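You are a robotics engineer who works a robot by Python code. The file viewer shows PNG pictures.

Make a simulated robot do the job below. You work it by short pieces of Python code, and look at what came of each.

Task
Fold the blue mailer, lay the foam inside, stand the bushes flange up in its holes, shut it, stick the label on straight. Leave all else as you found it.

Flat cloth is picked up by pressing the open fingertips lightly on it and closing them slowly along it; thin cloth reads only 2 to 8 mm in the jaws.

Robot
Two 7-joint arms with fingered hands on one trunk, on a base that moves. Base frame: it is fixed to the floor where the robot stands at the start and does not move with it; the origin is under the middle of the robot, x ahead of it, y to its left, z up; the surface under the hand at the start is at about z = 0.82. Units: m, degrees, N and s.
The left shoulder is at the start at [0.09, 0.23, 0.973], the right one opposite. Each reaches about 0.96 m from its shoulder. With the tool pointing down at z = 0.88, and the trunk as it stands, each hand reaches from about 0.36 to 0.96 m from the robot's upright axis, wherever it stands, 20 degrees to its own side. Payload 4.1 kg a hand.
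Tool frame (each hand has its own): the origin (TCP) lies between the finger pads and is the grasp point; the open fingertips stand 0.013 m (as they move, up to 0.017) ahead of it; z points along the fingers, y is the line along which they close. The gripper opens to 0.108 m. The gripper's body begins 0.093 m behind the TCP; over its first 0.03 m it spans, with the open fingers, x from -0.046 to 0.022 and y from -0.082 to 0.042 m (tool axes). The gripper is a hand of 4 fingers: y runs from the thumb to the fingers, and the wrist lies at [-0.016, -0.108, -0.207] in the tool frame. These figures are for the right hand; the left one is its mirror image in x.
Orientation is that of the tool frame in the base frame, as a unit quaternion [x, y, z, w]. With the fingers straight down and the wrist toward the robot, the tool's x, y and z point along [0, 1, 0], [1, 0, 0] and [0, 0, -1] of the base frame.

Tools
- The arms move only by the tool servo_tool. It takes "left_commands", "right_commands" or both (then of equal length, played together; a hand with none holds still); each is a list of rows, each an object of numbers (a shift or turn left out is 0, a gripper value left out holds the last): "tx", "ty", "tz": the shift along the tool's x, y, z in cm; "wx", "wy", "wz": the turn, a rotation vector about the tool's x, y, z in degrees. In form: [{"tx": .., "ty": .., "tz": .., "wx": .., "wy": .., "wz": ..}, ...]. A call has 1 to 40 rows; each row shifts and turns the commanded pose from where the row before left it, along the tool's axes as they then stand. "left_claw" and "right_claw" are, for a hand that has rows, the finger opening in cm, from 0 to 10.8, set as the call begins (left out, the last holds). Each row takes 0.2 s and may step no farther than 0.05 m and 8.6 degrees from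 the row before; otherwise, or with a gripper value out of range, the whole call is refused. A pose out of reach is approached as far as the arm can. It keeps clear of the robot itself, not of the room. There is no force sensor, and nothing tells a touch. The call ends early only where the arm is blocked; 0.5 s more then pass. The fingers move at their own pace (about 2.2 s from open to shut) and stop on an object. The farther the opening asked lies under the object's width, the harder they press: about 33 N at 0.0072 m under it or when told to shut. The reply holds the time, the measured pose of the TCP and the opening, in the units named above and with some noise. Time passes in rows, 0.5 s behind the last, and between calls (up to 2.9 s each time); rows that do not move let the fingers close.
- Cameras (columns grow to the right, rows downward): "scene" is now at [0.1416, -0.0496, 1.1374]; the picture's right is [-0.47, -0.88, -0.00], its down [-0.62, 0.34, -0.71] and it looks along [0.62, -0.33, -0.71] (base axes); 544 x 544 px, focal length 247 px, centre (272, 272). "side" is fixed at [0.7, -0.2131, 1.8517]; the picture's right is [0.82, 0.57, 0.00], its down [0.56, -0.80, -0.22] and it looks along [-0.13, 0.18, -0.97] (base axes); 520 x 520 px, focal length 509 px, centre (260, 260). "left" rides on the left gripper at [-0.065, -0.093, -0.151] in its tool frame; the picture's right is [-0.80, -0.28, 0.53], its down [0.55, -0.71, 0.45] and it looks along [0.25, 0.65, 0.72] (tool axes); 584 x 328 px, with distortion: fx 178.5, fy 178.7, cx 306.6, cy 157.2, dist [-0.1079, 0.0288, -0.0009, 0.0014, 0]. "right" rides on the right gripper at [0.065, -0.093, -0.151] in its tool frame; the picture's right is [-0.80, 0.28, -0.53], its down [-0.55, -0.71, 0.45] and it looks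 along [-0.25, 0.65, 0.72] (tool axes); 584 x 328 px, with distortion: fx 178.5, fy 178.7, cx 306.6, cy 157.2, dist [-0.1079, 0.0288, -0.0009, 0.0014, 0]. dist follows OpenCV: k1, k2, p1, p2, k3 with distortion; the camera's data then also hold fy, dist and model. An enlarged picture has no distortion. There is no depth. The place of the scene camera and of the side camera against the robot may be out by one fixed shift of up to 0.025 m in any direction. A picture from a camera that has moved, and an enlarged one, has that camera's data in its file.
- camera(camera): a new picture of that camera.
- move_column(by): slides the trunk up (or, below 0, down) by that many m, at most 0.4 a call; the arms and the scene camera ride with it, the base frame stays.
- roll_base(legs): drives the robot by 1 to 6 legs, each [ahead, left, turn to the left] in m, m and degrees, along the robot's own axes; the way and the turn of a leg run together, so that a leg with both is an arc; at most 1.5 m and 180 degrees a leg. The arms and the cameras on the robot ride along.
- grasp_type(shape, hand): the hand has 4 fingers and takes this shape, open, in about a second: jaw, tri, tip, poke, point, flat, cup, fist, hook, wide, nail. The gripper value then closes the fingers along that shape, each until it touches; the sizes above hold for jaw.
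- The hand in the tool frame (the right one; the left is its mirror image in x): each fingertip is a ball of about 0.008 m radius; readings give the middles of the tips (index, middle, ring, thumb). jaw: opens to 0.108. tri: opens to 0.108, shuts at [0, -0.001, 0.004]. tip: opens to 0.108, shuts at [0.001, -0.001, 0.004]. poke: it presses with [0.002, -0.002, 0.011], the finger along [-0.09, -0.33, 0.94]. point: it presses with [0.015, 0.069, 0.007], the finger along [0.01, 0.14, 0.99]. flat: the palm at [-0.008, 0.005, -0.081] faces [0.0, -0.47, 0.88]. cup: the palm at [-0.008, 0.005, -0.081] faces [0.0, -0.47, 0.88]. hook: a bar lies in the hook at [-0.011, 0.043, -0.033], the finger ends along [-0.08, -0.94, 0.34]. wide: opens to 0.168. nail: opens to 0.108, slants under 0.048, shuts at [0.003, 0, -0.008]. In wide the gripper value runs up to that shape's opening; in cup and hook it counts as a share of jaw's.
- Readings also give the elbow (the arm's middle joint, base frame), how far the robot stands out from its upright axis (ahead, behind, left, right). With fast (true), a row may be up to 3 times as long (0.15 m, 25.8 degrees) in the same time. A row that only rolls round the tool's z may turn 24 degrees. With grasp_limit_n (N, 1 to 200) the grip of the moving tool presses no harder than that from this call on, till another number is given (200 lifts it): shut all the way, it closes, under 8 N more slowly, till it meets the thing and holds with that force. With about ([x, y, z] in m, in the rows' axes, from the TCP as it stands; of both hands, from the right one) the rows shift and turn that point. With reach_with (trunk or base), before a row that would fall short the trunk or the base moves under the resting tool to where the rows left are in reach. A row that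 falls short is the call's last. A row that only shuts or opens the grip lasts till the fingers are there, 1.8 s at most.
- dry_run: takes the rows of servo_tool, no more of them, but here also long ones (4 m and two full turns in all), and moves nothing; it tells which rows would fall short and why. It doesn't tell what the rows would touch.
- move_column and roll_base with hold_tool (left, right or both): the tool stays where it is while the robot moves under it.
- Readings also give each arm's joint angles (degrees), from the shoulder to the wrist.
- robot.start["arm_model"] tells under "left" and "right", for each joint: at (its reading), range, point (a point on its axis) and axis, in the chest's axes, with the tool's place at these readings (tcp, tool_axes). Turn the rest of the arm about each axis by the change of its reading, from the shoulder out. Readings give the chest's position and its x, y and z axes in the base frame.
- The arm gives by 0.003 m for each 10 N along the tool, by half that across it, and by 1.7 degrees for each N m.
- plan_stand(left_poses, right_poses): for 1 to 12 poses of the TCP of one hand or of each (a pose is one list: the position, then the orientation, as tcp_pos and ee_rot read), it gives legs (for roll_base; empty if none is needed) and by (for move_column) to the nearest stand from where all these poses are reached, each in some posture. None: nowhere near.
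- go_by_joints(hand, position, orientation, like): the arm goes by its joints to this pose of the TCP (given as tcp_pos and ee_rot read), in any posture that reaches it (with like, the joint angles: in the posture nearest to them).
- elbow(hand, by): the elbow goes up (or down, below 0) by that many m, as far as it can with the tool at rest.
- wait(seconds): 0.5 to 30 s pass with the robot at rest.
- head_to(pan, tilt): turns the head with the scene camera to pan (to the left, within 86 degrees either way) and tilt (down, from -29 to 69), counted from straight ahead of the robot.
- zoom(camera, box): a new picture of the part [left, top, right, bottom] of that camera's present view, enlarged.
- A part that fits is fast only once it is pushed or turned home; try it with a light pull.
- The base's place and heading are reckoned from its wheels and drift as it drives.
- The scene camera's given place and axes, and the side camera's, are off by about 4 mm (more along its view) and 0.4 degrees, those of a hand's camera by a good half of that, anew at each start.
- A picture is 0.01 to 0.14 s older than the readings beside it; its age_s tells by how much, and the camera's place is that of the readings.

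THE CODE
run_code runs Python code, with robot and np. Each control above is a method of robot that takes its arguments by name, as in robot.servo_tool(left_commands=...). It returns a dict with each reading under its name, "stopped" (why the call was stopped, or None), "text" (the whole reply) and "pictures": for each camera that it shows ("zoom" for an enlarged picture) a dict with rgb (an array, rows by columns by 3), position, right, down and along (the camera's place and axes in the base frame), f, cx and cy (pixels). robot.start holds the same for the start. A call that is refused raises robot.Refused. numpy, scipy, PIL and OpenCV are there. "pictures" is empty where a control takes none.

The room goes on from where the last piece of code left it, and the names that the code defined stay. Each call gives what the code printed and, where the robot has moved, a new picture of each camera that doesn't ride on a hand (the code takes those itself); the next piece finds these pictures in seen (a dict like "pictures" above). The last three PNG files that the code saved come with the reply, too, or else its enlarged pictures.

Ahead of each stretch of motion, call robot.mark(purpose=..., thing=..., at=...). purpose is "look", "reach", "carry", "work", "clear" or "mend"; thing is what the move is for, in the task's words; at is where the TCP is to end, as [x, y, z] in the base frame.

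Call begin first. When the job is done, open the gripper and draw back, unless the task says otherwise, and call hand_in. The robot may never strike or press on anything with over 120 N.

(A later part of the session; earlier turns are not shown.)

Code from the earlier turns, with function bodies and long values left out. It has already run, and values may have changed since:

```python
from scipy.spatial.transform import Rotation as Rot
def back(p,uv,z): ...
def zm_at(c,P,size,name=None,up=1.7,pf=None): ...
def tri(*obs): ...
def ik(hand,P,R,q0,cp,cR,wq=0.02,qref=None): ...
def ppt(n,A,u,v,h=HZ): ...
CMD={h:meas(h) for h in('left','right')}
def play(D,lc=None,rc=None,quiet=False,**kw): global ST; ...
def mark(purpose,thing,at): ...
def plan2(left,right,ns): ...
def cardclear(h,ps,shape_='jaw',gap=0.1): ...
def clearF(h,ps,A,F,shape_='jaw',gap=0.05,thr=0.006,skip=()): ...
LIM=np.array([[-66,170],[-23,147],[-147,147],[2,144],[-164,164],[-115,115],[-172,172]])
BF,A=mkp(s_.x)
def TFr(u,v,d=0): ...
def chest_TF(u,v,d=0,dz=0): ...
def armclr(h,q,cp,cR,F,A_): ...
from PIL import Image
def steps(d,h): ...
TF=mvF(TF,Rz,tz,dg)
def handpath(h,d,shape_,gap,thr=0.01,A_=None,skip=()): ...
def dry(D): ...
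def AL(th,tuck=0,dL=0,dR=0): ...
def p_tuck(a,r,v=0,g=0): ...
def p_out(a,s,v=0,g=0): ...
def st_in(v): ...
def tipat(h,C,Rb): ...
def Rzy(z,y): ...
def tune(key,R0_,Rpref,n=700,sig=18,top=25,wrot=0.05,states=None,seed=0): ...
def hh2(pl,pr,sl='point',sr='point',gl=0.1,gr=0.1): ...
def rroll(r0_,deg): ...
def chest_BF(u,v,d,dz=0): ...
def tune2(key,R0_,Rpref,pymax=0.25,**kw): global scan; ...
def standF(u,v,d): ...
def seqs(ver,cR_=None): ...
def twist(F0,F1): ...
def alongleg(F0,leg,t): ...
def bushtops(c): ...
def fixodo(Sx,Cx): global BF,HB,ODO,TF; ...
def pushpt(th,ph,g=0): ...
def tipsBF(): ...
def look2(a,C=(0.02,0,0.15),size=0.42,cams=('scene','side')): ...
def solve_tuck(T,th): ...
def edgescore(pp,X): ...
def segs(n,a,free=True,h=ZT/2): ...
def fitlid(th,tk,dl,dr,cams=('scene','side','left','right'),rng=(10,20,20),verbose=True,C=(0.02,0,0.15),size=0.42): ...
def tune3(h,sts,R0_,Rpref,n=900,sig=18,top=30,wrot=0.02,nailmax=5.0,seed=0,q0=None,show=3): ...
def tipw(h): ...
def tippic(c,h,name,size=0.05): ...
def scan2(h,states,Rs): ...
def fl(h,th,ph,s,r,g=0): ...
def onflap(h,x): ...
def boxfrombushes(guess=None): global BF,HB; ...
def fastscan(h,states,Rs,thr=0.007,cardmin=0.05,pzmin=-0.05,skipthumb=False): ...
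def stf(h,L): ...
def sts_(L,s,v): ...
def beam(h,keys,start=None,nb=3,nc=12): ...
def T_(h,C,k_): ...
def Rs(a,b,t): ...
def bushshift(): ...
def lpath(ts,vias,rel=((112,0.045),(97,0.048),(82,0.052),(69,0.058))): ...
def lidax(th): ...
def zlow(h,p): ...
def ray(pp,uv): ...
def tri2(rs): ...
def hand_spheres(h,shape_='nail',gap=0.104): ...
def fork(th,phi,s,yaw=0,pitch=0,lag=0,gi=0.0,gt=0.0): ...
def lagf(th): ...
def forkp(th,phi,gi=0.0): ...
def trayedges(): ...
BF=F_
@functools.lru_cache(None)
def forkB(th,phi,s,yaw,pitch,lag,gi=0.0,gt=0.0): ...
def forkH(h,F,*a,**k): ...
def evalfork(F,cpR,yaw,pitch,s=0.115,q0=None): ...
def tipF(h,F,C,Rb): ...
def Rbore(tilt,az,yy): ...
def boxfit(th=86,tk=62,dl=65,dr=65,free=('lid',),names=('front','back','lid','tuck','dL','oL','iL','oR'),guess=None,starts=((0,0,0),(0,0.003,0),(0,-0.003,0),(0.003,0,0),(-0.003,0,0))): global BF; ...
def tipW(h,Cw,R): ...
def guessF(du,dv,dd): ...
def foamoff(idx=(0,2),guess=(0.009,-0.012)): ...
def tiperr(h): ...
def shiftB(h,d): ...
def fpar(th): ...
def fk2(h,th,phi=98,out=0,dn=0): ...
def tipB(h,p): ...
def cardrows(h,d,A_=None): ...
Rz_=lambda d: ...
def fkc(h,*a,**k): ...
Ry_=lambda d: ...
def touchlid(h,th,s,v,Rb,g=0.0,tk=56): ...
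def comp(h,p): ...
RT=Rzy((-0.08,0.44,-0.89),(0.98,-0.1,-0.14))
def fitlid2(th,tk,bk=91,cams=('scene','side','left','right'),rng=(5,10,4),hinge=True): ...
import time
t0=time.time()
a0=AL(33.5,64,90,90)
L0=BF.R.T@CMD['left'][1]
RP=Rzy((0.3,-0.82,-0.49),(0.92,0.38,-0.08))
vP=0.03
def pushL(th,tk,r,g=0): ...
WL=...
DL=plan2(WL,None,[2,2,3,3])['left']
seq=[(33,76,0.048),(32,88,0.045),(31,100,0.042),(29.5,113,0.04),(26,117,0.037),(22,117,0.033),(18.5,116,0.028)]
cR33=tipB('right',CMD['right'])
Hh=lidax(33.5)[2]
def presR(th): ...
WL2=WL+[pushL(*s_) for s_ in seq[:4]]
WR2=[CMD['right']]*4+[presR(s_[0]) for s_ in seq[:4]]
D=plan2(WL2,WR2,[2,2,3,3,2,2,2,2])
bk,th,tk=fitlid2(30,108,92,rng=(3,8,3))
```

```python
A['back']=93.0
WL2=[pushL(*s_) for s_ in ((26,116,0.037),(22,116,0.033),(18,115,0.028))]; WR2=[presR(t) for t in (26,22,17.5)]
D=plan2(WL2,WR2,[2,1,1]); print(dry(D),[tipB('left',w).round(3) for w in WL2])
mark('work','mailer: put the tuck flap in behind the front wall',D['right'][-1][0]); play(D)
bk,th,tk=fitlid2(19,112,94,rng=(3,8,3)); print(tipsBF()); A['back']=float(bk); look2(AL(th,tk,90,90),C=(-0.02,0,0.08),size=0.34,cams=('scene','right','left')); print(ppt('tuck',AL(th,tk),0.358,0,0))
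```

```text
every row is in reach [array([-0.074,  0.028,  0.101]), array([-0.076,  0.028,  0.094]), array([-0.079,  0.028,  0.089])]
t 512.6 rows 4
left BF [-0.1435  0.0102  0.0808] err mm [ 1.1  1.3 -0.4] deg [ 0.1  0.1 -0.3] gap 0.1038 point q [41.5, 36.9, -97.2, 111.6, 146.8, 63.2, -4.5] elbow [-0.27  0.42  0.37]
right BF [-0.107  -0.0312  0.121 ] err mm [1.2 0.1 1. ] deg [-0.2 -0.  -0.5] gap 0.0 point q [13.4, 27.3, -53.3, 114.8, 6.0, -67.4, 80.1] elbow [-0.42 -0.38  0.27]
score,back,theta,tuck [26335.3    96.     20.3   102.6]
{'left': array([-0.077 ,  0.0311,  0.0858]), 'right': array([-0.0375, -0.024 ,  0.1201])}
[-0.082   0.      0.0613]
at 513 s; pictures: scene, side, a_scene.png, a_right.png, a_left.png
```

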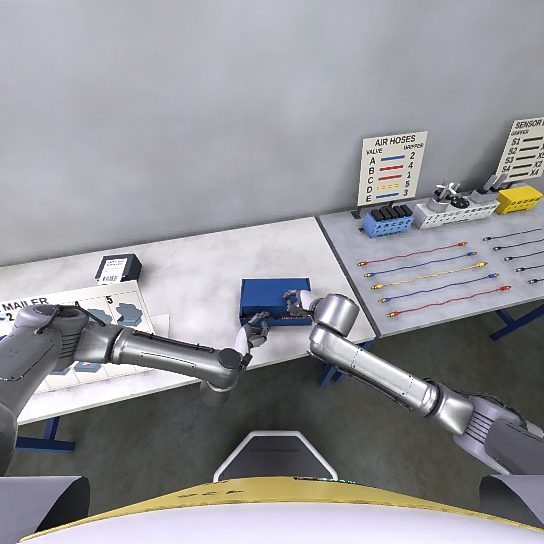

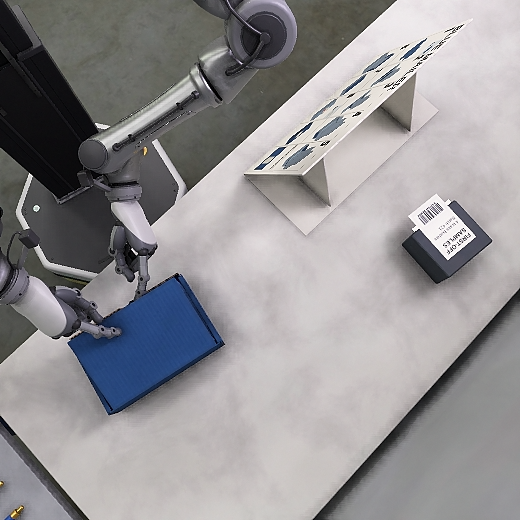

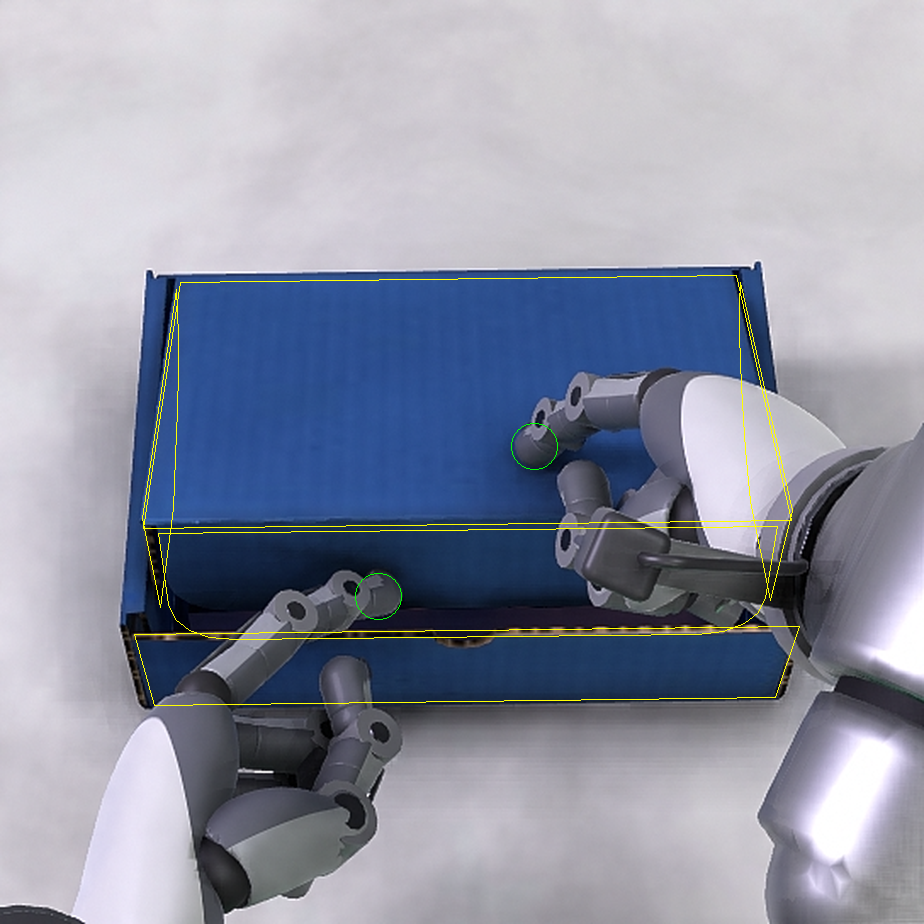

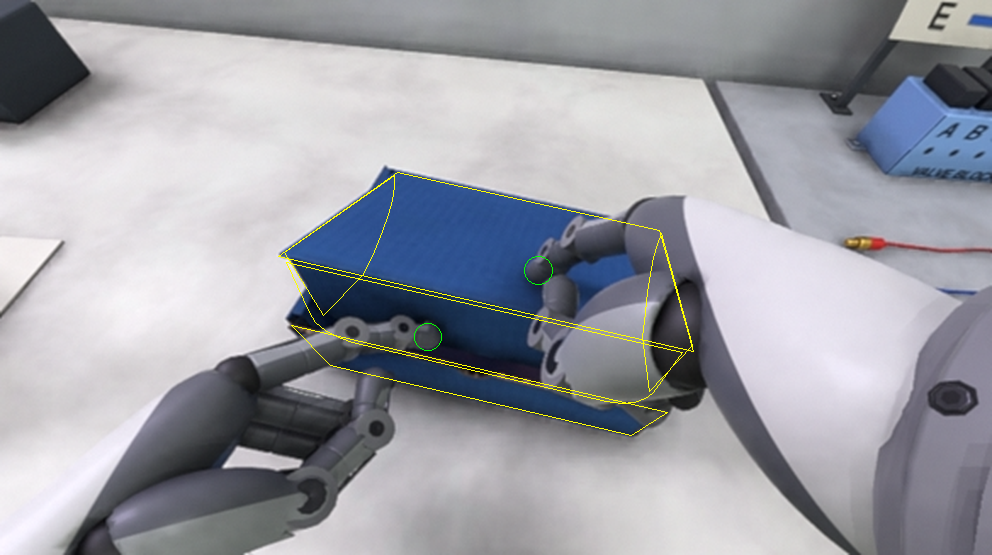

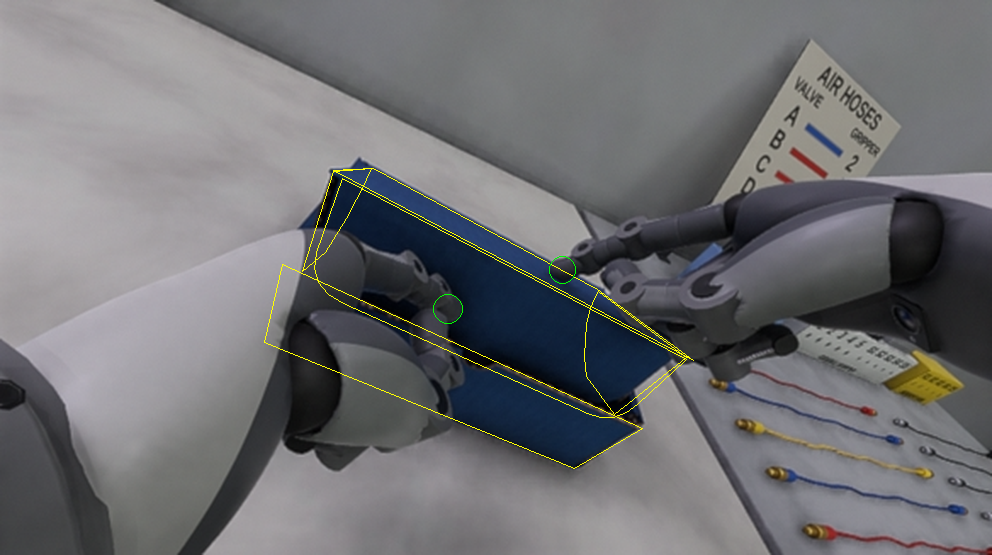

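```python
A['back']=93.0
cL=tipB('left',CMD['left'])
WL2=[T_('left',cL+d,RP) for d in ([-0.006,0,0],[-0.018,0.001,0.002],[-0.04,0.01,0.018],[-0.045,0.02,0.03])]
WR2=[presR(t) for t in (15.5,13,7,1.5)]
for t in (7,0): print(clearF('right',presR(t),AL(t,92,90,90),BF,'point',0.1,0.014),tipB('right',presR(t)))
D=plan2(WL2,WR2,[1,1,2,2]); print(dry(D))
mark('work','mailer: press the lid shut',D['right'][-1][0]); play(D)
print(tipsBF(),BF.R.T@tiperr('right'))
def closeups(cs=('scene','left','side'),C=(-0.02,0,0.06),sz=0.32,k=1.8):
    for c in cs:
        pp=zm_at(c,BF.w(C),sz); a=(np.clip((pp['rgb']/255.)**0.7,0,1)*255).astype(np.uint8); im=Image.fromarray(a)
        im.resize((int(im.width*k),int(im.height*k)),Image.LANCZOS).save('z_%s.png'%c)
closeups()
```

```text
[('index', 'lid', 5), ('tipball', 'lid', -2)] [-0.0448 -0.025   0.0951]
[('index', 'lid', 5), ('tipball', 'lid', -2)] [-0.0466 -0.025   0.0803]
every row is in reach
t 514.3 rows 6
left BF [-0.1858  0.0312  0.1106] err mm [ 3.8  2.3 -0.6] deg [ 0.1  0.1 -0.2] gap 0.1038 point q [39.4, 41.7, -98.3, 121.8, 144.8, 68.2, -7.7] elbow [-0.29  0.45  0.38]
right BF [-0.1138 -0.0303  0.0864] err mm [ 1.7  0.9 -0.4] deg [-0.  -0.2 -0.3] gap 0.1036 point q [11.4, 26.6, -54.5, 110.5, 3.7, -62.6, 80.3] elbow [-0.44 -0.38  0.26]
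{'left': array([-0.1212,  0.0503,  0.1182]), 'right': array([-0.0459, -0.0233,  0.0813])} [ 0.0005  0.0017 -0.0022]
at 514 s; pictures: scene, side, z_scene.png, z_left.png, z_side.png
```

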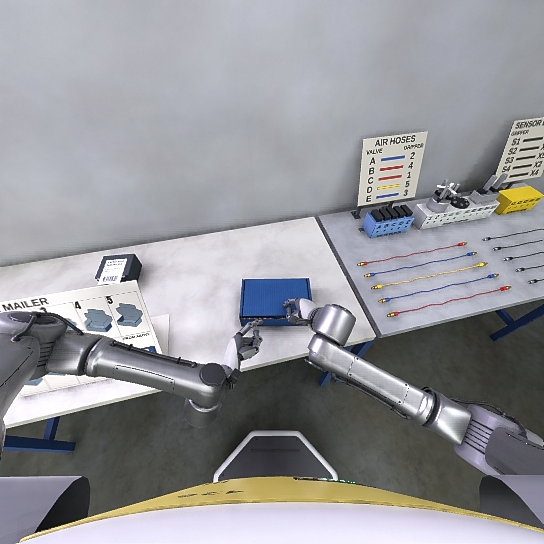

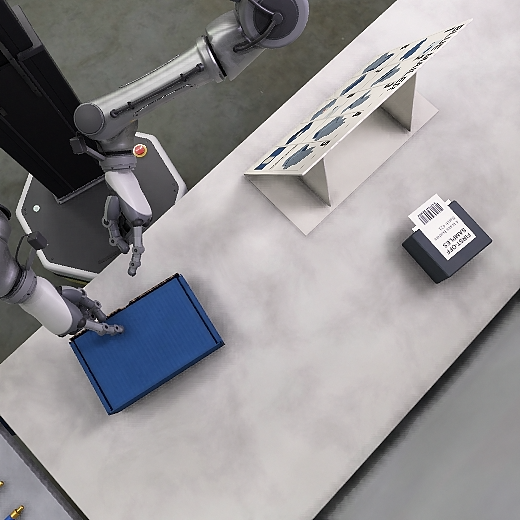

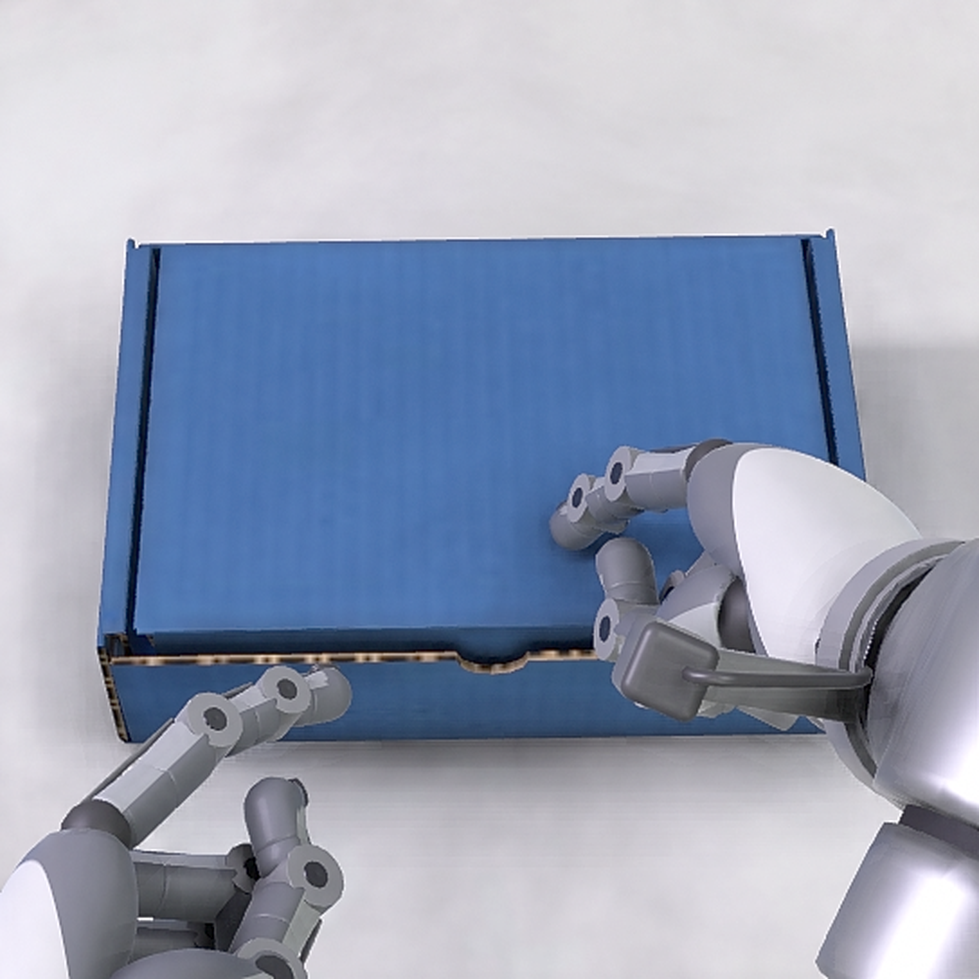

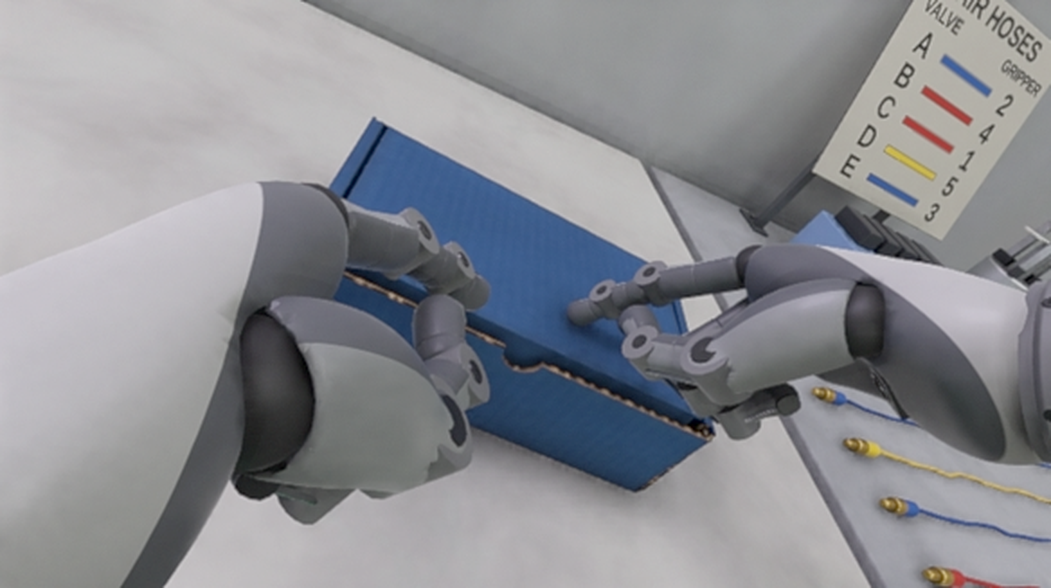

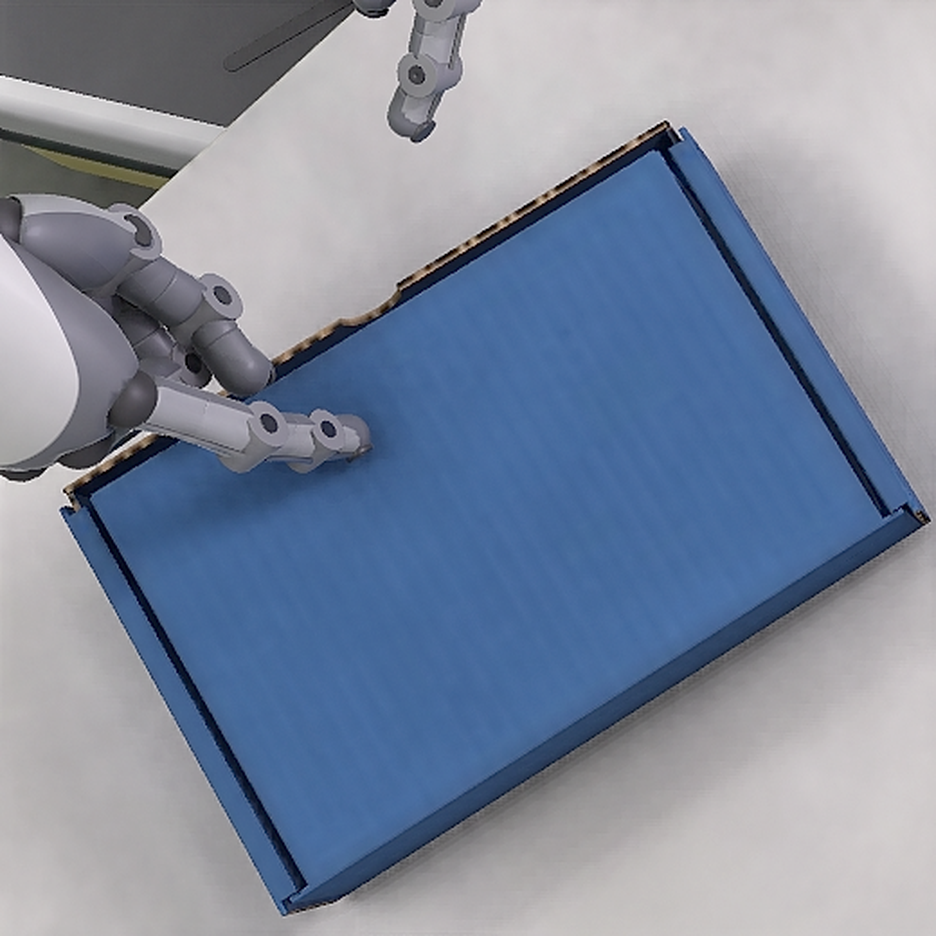

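```python
cR=tipB('right',CMD['right'])
D=plan2(None,[T_('right',cR+[0,0,-0.0035],RT),T_('right',cR+[0,0,-0.0035],RT)],[1,1]); mark('work','mailer: press the lid home',D['right'][-1][0]); play(D)
print(tipsBF(),BF.R.T@tiperr('right'))
D=plan2(None,[T_('right',cR+[0,0,0.004],RT),T_('right',cR+[0,-0.002,0.016],RT)],[1,1]); mark('clear','mailer lid: let go',D['right'][-1][0]); play(D)
print(tipsBF()); closeups()
bk,th,tk=fitlid2(2,90,90,rng=(4,0,3),cams=('scene','left','right'))
```

```text
t 514.7 rows 2
right BF [-0.1137 -0.0316  0.0842] err mm [ 1.8 -0.3  0.9] deg [-0.  -0.2 -0.3] gap 0.1036 point q [11.3, 26.5, -54.5, 110.0, 3.5, -62.1, 80.3] elbow [-0.44 -0.37  0.26]
{'left': array([-0.121 ,  0.0502,  0.1182]), 'right': array([-0.0455, -0.0254,  0.0803])} [ 0.0009 -0.0004  0.0003]
t 515.6 rows 2
right BF [-0.116  -0.034   0.1005] err mm [-0.5 -0.7 -2.3] deg [ 0.4 -0.2 -0.2] gap 0.0 point q [11.7, 27.2, -53.9, 113.1, 4.8, -65.1, 80.1] elbow [-0.43 -0.38  0.26]
{'left': array([-0.121 ,  0.05  ,  0.1182]), 'right': array([-0.0472, -0.027 ,  0.0968])}
score,back,theta,tuck [18262.7    94.     -0.6    90. ]
at 516 s; pictures: scene, side, z_scene.png, z_left.png, z_side.png
```

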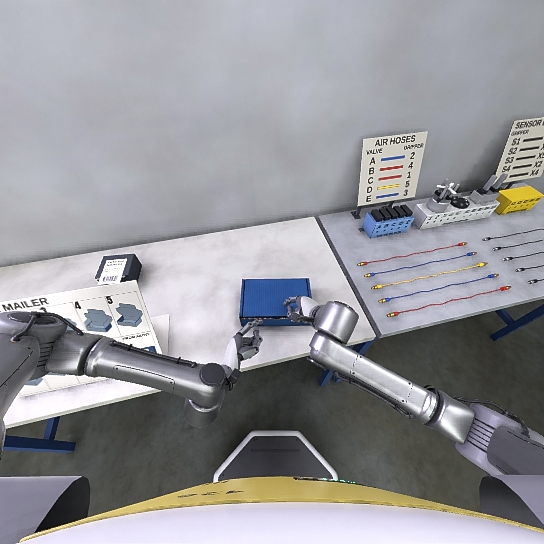

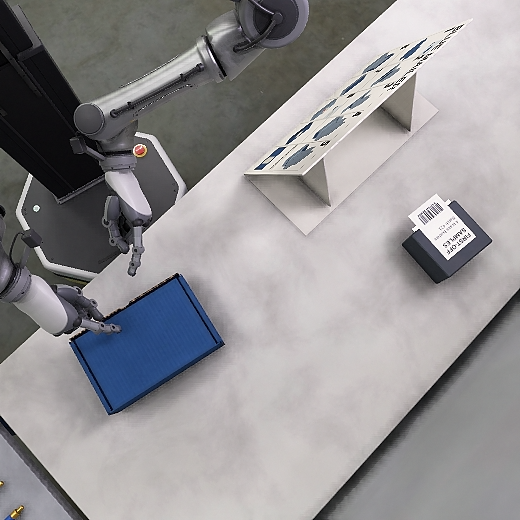

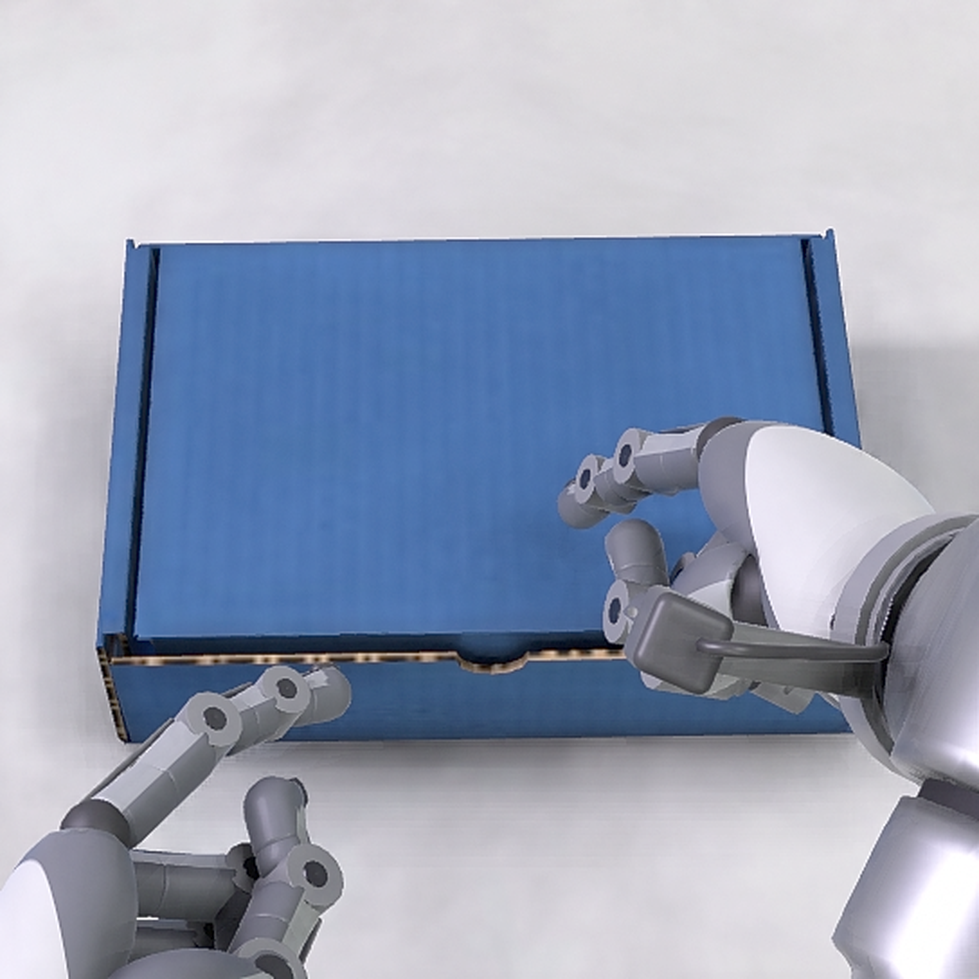

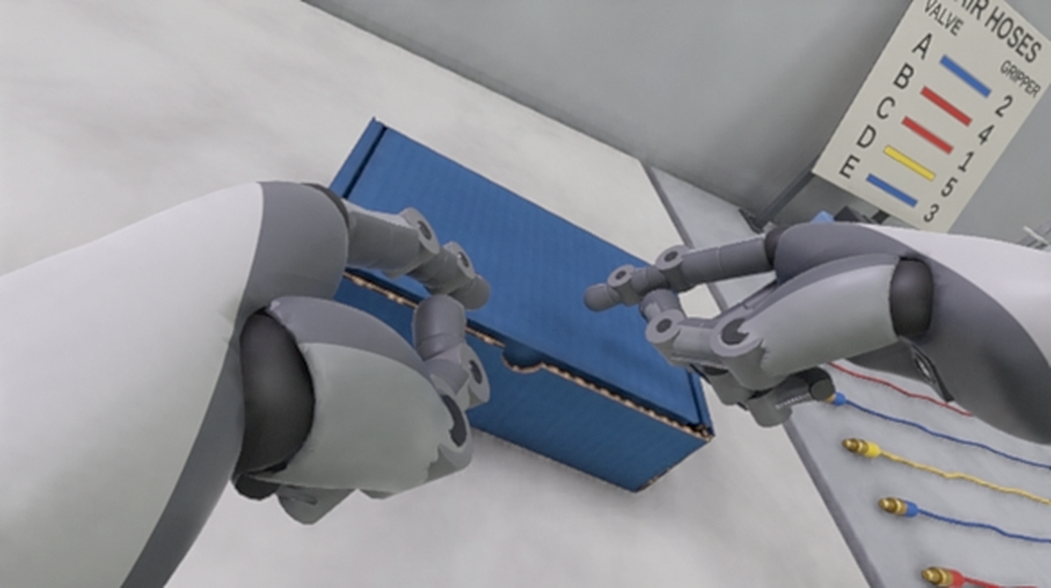

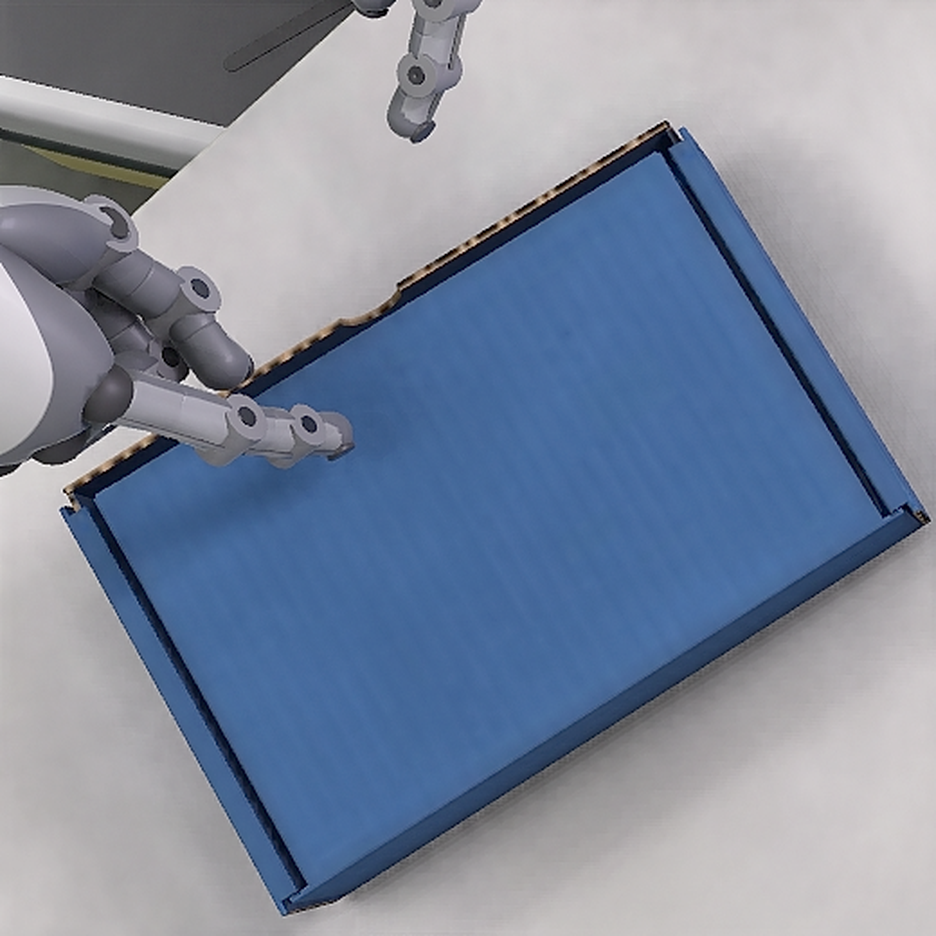

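```python
A['back']=92.5
def zsave(c,P,sz,name,k=1.8,g=1.0):
    pp=zm_at(c,P,sz); a=(np.clip((pp['rgb']/255.)**g,0,1)*255).astype(np.uint8); im=Image.fromarray(a); im.resize((int(im.width*k),int(im.height*k)),Image.LANCZOS).save(name); return pp
PLs=zsave('scene',TF.w([0.257,0.536,0.06]),0.22,'l_scene.png'); PLd=zsave('side',TF.w([0.257,0.536,0.06]),0.22,'l_side.png')
PC=zsave('side',TF.w([-0.05,0.46,0.13]),0.3,'l_card.png')
```

```text
at 516 s; pictures: l_scene.png, l_side.png, l_card.png
```

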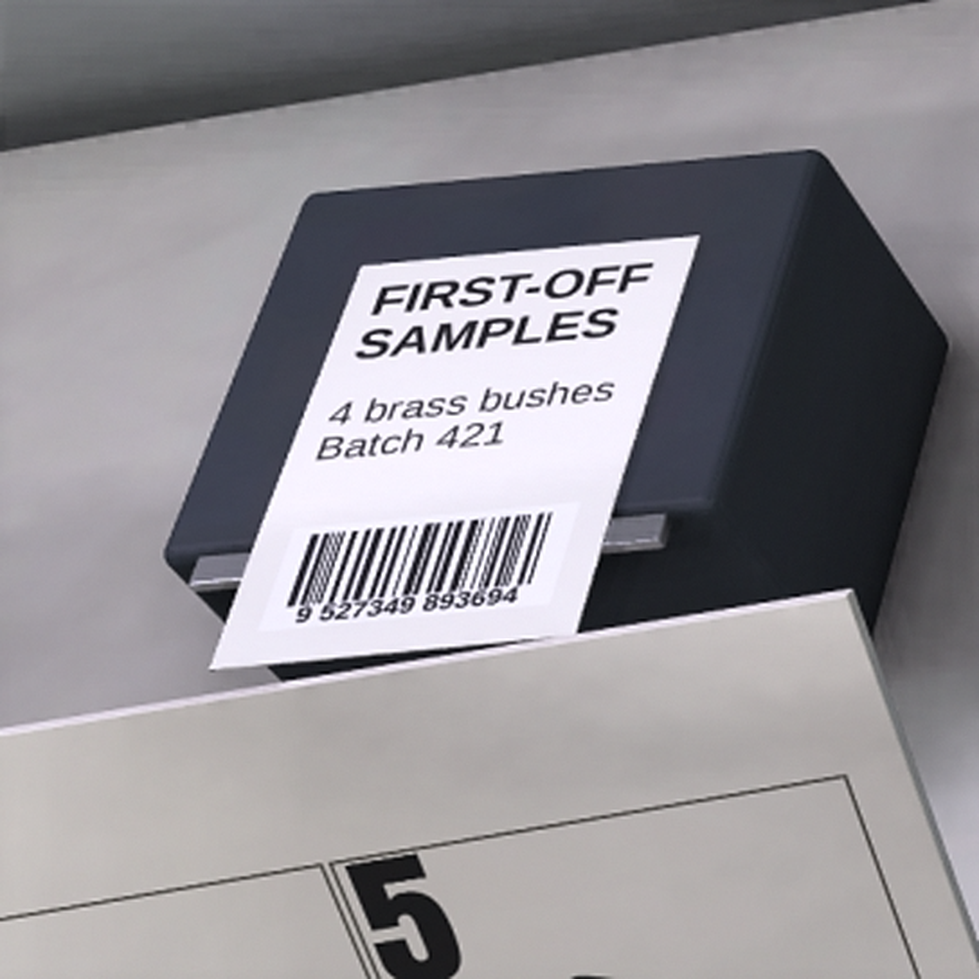

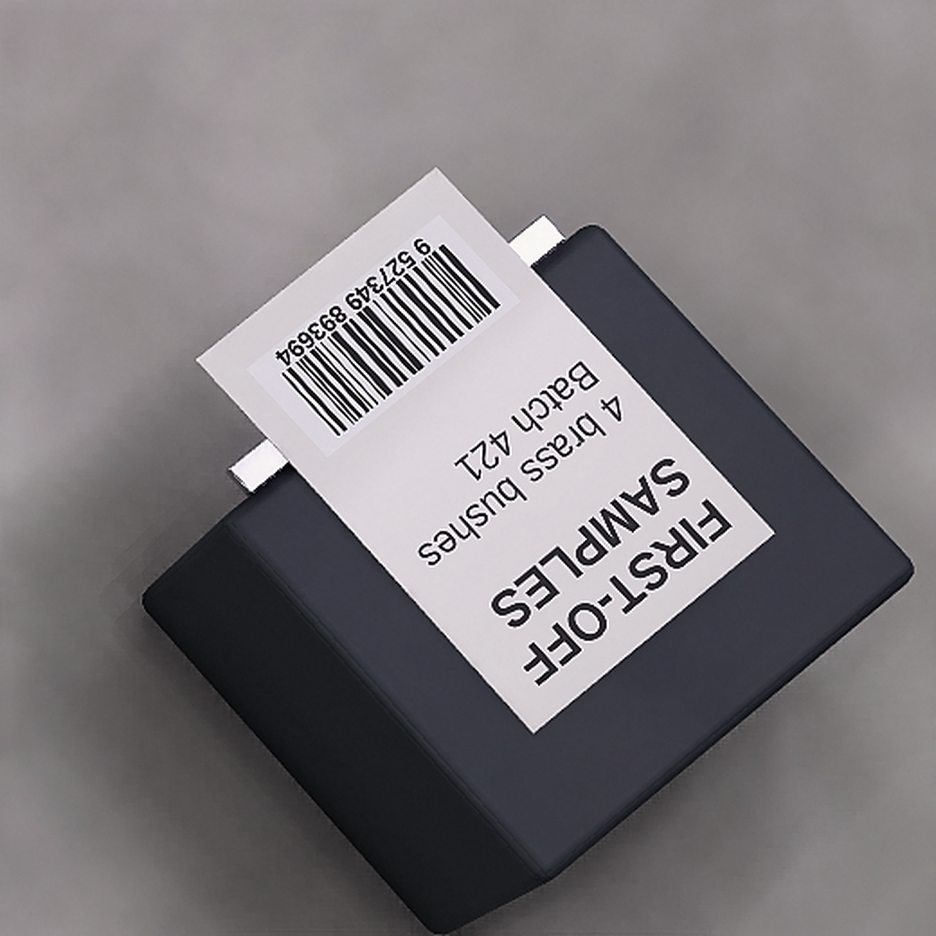

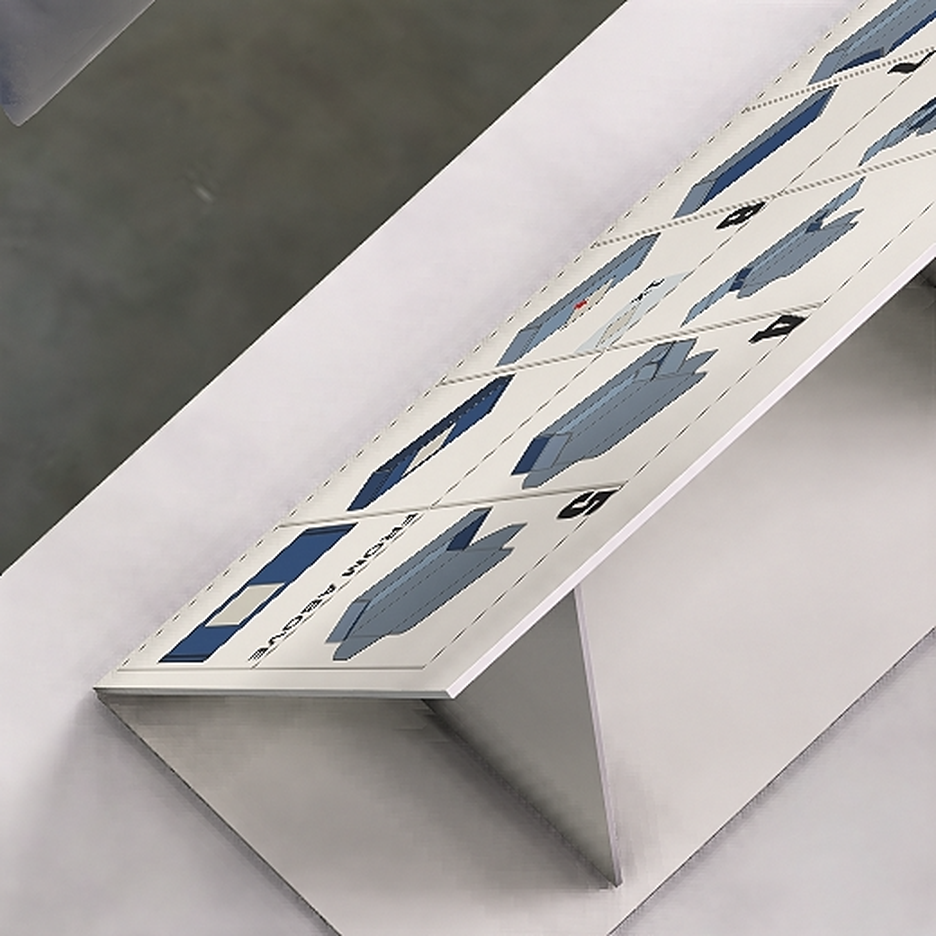

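```python
k=1.8
for n,a,b in (('farL',(360,266),(776,533)),('farR',(700,236),(534,733)),('nearL',(209,669),(437,167)),('barL',(190,585),(545,216)),('barR',(662,544),(228,468)),('dFR',(818,151),(548,880)),('dFL',(310,195),(915,568)),('dNR',(714,503),(228,520)),('dNL',(165,553),(592,222))):
    X,e=tri((PLs,np.array(a)/k),(PLd,np.array(b)/k)); print(n,TF.l(X).round(4),e)
for n,b in (('nearL',(437,167)),('nearR',(196,358)),('farR',(534,733)),('farL',(776,533))):
    print(n,TF.l(np.ravel(back(PLd,np.array(b)/k,0.895))).round(4))
```

```text
farL [0.3168 0.5654 0.0766] [0.0004 0.0004]
farR [0.3078 0.4899 0.0765] [0.0006 0.0006]
nearL [0.2037 0.5785 0.0762] [0.0004 0.0004]
barL [0.2295 0.5875 0.0752] [0.0004 0.0004]
barR [0.2172 0.4889 0.0747] [0.0007 0.0007]
dFR [0.3324 0.4674 0.0734] [0.0005 0.0005]
dFL [0.345  0.582  0.0748] [0.0007 0.0007]
dNR [0.2254 0.4787 0.0759] [0.0009 0.0009]
dNL [0.2382 0.593  0.0773] [0.0004 0.0004]
nearL [0.2036 0.5796 0.075 ]
nearR [0.1944 0.5043 0.075 ]
farR [0.3079 0.4912 0.075 ]
farL [0.3169 0.5666 0.075 ]
at 516 s; pictures: none, as the robot has not moved
```

```python
Lc=np.array([(0.1944,0.5035),(0.2036,0.579),(0.3168,0.5656),(0.3078,0.490)]); o=TF.w([*Lc.mean(0),0]); ax=(Lc[2]+Lc[3]-Lc[0]-Lc[1]); LFt=(*Lc.mean(0),np.degrees(np.arctan2(ax[1],ax[0]))); print(LFt); ZL=0.0757
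def LF(): return TFr(*LFt)
def Rpinch(yaw,tilt=0,roll_=0):
    c,s=np.cos(np.radians(yaw)),np.sin(np.radians(yaw)); z=np.array([c,s,0.]); y=np.array([0,0,-1.]); R=np.stack([np.cross(y,z),y,z],1)
    return R@Rot.from_euler('x',-tilt,degrees=True).as_matrix()@Rot.from_euler('z',roll_,degrees=True).as_matrix()
PIN=np.array([0.001,-0.001,0.004]); GP=np.array([-0.045,-0.018,0])
print(Rpinch(75,10)[:,2])
def pickpose(yaw,tilt=0,d=(0,0,0),back_=0): F=LF(); R=F.R@Rpinch(yaw,tilt); return F.w(GP+[0,0,ZL]+np.array(d))-R@(PIN+[0,0,back_]),R
def placepose(yaw,beta,tilt=0,h=0.0,gam=0):
    Rl=Ry_(beta)@Rot.from_euler('x',-gam,degrees=True).as_matrix(); far=np.array([0.057,-0.020,0.0742+h]); C=far+Rl@(GP-[0.057,0,0]); R=BF.R@Rl@Rpinch(yaw,tilt); return BF.w(C)-R@PIN,R
SEEDS=[np.array(x,float) for x in ([20,20,-30,60,20,20,150],[40,10,-20,50,90,30,80],[40,40,-90,60,120,40,100],[30,0,20,60,60,20,100],[30,60,-100,60,-60,-40,-100],[50,20,-10,40,150,60,20])]
def bestik(h,p,cpR,seeds=SEEDS):
    out=[]
    for s_ in seeds:
        q,e1,e2=ik(h,p[0],p[1],s_,*cpR)
        if e1+e2<1: out.append((np.minimum(q-LIM[:,0],LIM[:,1]-q).min(),armclr(h,q,*cpR,BF,AL(0,90,90,90))[0],q))
    return out
t0=time.time()
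for yaw in (70,82):
  print('yaw',yaw,'hand card',cardclear('right',pickpose(yaw,3),'tip',0.03),cardclear('right',pickpose(yaw,3,back_=0.05),'tip',0.03))
  for u,v,d in ((-0.44,0.17,17),(-0.44,0.1,25),(-0.44,0.25,10),(-0.44,0.2,35),(-0.48,0.15,25)):
    for dz in (-0.15,-0.3):
        o=bestik('right',pickpose(yaw,3),chest_TF(u,v,d,dz)); o=[x for x in o if x[1]>20]; o.sort(key=lambda x:-x[0])
        print('  ',(u,v,d,dz),[(round(x[0]),x[1],x[2].round(0).astype(int).tolist()) for x in o[:2]])
print(time.time()-t0)
```

```text
(np.float64(0.25565000000000004), np.float64(0.5345249999999999), np.float64(-6.769978284901791))
[ 0.2549  0.9513 -0.1736]
yaw 70 hand card 43 36
   (-0.44, 0.17, 17, -0.15) [(42, 35, [71, 22, -105, 78, 6, -25, -89]), (2, 26, [29, -10, -26, 79, 13, -57, 170])]
   (-0.44, 0.17, 17, -0.3) [(43, 35, [87, 31, -104, 96, 24, -31, -95]), (2, 32, [37, -16, -17, 92, 10, -79, 170])]
   (-0.44, 0.1, 25, -0.15) [(46, 35, [68, 23, -100, 75, 11, -28, -93]), (2, 26, [31, -14, -16, 73, 7, -55, 170])]
   (-0.44, 0.1, 25, -0.3) [(51, 35, [80, 32, -95, 93, 29, -38, -103]), (2, 32, [39, -18, -9, 87, 3, -76, 170])]
   (-0.44, 0.25, 10, -0.15) [(38, 35, [73, 24, -109, 82, -1, -20, -83]), (2, 26, [27, -4, -33, 86, 21, -59, 170])]
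   (-0.44, 0.25, 10, -0.3) [(35, 35, [92, 32, -112, 99, 13, -23, -83]), (2, 32, [34, -11, -23, 99, 18, -82, 170])]
   (-0.44, 0.2, 35, -0.15) [(46, 35, [58, 49, -97, 98, -4, -34, -85]), (2, 28, [15, 1, -12, 100, 13, -65, 170])]
   (-0.44, 0.2, 35, -0.3) [(28, 35, [75, 59, -99, 116, 15, -40, -91]), (2, 35, [26, -5, -4, 113, 11, -89, 170])]
   (-0.48, 0.15, 25, -0.15) [(42, 35, [70, 29, -105, 76, 4, -21, -84]), (2, 26, [31, -5, -18, 77, 15, -56, 170])]
   (-0.48, 0.15, 25, -0.3) [(39, 35, [87, 38, -108, 94, 22, -27, -90]), (2, 32, [39, -10, -10, 90, 12, -78, 170])]
yaw 82 hand card 78 84
   (-0.44, 0.17, 17, -0.15) [(37, 70, [74, 23, -110, 69, -18, -4, -68]), (4, 40, [32, -19, -5, 75, 19, -67, 140])]
   (-0.44, 0.17, 17, -0.3) [(29, 70, [95, 30, -118, 85, -9, -5, -61]), (5, 56, [40, -18, -7, 90, 19, -85, 153])]
   (-0.44, 0.1, 25, -0.15) [(36, 70, [74, 24, -111, 66, -11, -7, -70]), (4, 47, [35, -19, 1, 71, 15, -63, 143])]
   (-0.44, 0.1, 25, -0.3) [(27, 70, [95, 32, -120, 84, -1, -8, -63]), (3, 58, [43, -20, 0, 85, 12, -82, 153])]
   (-0.44, 0.25, 10, -0.15) [(39, 70, [73, 25, -108, 72, -25, 0, -68]), (9, 37, [28, -14, -13, 82, 27, -71, 140])]
   (-0.44, 0.25, 10, -0.3) [(31, 70, [94, 32, -116, 88, -17, -1, -60]), (12, 60, [37, -11, -15, 96, 29, -87, 156])]
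   (-0.44, 0.2, 35, -0.15) [(44, 70, [63, 52, -103, 92, -17, -16, -76]), (17, 45, [19, -6, 2, 99, 23, -75, 146])]
   (-0.44, 0.2, 35, -0.3) [(47, 70, [61, 60, -67, 97, -112, 33, 17]), (12, 68, [28, -1, 1, 112, 24, -93, 160])]
   (-0.48, 0.15, 25, -0.15) [(41, 70, [71, 30, -106, 65, -21, 0, -66]), (11, 43, [35, -12, 0, 74, 22, -66, 142])]
   (-0.48, 0.15, 25, -0.3) [(29, 70, [92, 38, -118, 82, -12, -2, -58]), (13, 59, [42, -10, -2, 88, 22, -83, 154])]
8.955412149429321
at 516 s; pictures: none, as the robot has not moved
```

```python
AS=AL(0,90,90,90)
for yaw,beta in ((75,30),(75,36),(82,33)):
    p=placepose(yaw,beta,3); print(yaw,beta,'pinch',BF.l(p[0]).round(3),clearF('right',p,AS,BF,'tip',0.002,0.03),'wrist TF',TF.l(p[0]+p[1]@[-0.016,-0.108,-0.207]).round(3))
SA=[np.array(x,float) for x in ([71,22,-105,78,6,-25,-89],[50,50,-90,100,-30,-20,-60],[50,60,-70,100,-110,30,20])]
t0=time.time()
for u,v,d in ((-0.44,0.17,17),(-0.44,0.1,25),(-0.44,0.1,0),(-0.48,0.05,25),(-0.575,0.11,-13),(-0.55,0,0),(-0.6,-0.1,10),(-0.65,-0.2,10),(-0.7,-0.3,15),(-0.55,-0.2,25)):
    for dz in (0,-0.15):
        o=bestik('right',placepose(75,33,3),chest_TF(u,v,d,dz),SA+SEEDS[:2]); o.sort(key=lambda x:-x[0]); o2=[x for x in o if x[2][6]>100]
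        print((u,v,d,dz),[(round(x[0]),x[2].round(0).astype(int).tolist()) for x in o[:2]+o2[:1]])
```

```text
75 30 pinch [-0.033 -0.042  0.126] [('index', 'oR', 29), ('index', 'sR', 25), ('index', 'iR', 27), ('index', 'lid', 21), ('index', 'tuck', 28), ('index', 'dR', 28), ('curled', 'front', 30), ('curled', 'lid', 24), ('curled', 'tuck', 28)] wrist TF [-0.074 -0.249  0.262]
75 36 pinch [-0.028 -0.042  0.135] [] wrist TF [-0.054 -0.253  0.27 ]
82 33 pinch [-0.03  -0.042  0.13 ] [('index', 'oR', 29), ('index', 'sR', 26), ('index', 'iR', 28), ('index', 'lid', 24), ('index', 'dR', 29), ('curled', 'lid', 27)] wrist TF [-0.046 -0.262  0.253]
(-0.44, 0.17, 17, 0) [(37, [-7, 84, -63, 107, -11, 26, -104]), (30, [14, 88, -91, 114, 19, 22, -131])]
(-0.44, 0.17, 17, -0.15) [(13, [51, 109, -124, 131, 9, 25, -119]), (13, [23, 109, -95, 131, 10, 25, -118]), (8, [-48, 80, 15, 136, 117, -42, 150])]
(-0.44, 0.1, 25, 0) [(32, [-23, 78, -47, 112, -20, 18, -96]), (26, [-16, 82, -59, 118, 6, 13, -121])]
(-0.44, 0.1, 25, -0.15) [(2, [-63, 98, 14, 142, 131, -13, 140]), (2, [-63, 98, 14, 142, 131, -13, 140]), (2, [-63, 98, 14, 142, 131, -13, 140])]
(-0.44, 0.1, 0, 0) [(46, [9, 59, -51, 98, -70, 43, -49]), (40, [35, 68, -94, 104, -30, 20, -78]), (9, [8, 61, -48, 121, 88, -43, 163])]
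(-0.44, 0.1, 0, -0.15) [(26, [17, 75, -49, 118, -67, 42, -33]), (21, [53, 83, -101, 123, -35, 20, -62]), (2, [63, 84, -100, 140, 105, -15, 170])]
(-0.48, 0.05, 25, 0) [(33, [-8, 77, -57, 111, -22, 14, -88]), (28, [-3, 80, -67, 116, 2, 9, -111]), (20, [17, 84, -74, 124, 139, -4, 126])]
(-0.48, 0.05, 25, -0.15) [(22, [-33, 69, -2, 122, -72, 43, -30]), (6, [-14, 101, -49, 138, 13, 7, -111]), (2, [50, 104, -97, 142, 148, -5, 129])]
(-0.575, 0.11, -13, 0) [(52, [35, 36, -55, 65, -70, 63, -54]), (47, [56, 43, -100, 72, -25, 41, -73]), (24, [46, 43, -69, 89, 112, -48, 148])]
(-0.575, 0.11, -13, -0.15) [(51, [43, 47, -54, 85, -68, 64, -36]), (46, [69, 55, -101, 91, -27, 40, -59]), (9, [56, 55, -68, 107, 115, -49, 163])]
(-0.55, 0, 0, 0) [(60, [26, 45, -57, 84, -75, 46, -38]), (48, [50, 52, -99, 91, -27, 20, -67]), (2, [51, 53, -90, 108, 101, -18, 170])]
(-0.55, 0, 0, -0.15) [(41, [37, 57, -57, 103, -74, 47, -19]), (35, [68, 64, -106, 109, -29, 19, -52]), (16, [88, 59, -114, 121, 148, -8, 147])]
(-0.6, -0.1, 10, 0) [(63, [28, 42, -56, 81, -77, 40, -30]), (50, [49, 50, -97, 89, -24, 14, -63]), (15, [68, 47, -107, 100, 149, -5, 140])]
(-0.6, -0.1, 10, -0.15) [(44, [40, 55, -58, 100, -78, 41, -9]), (37, [69, 62, -106, 107, -24, 11, -49]), (4, [90, 56, -115, 116, 160, -3, 144])]
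(-0.65, -0.2, 10, 0) [(52, [37, 29, -57, 66, -79, 41, -29]), (47, [57, 36, -100, 74, -20, 16, -58]), (18, [71, 34, -105, 85, 146, -8, 150])]
(-0.65, -0.2, 10, -0.15) [(59, [49, 41, -60, 85, -81, 43, -6]), (40, [75, 47, -107, 93, -19, 12, -45]), (5, [92, 42, -113, 101, 159, -5, 153])]
(-0.7, -0.3, 15, 0) [(48, [59, 26, -99, 57, -15, 21, -57]), (42, [43, 19, -53, 48, -78, 42, -32]), (10, [69, 27, -98, 70, 134, -14, 162])]
(-0.7, -0.3, 15, -0.15) [(55, [54, 32, -58, 70, -81, 44, -7]), (41, [77, 38, -106, 79, -15, 16, -42]), (9, [91, 35, -110, 88, 154, -9, 163])]
(-0.55, -0.2, 25, 0) [(49, [29, 53, -68, 95, -90, 18, -2]), (42, [41, 56, -94, 102, -27, -5, -58]), (2, [-3, 3, -8, 114, 43, -81, 170])]
(-0.55, -0.2, 25, -0.15) [(30, [43, 65, -68, 114, -102, 25, 28]), (21, [65, 68, -109, 123, -17, -12, -54]), (2, [93, 57, -124, 129, 162, 21, 150])]
at 516 s; pictures: none, as the robot has not moved
```

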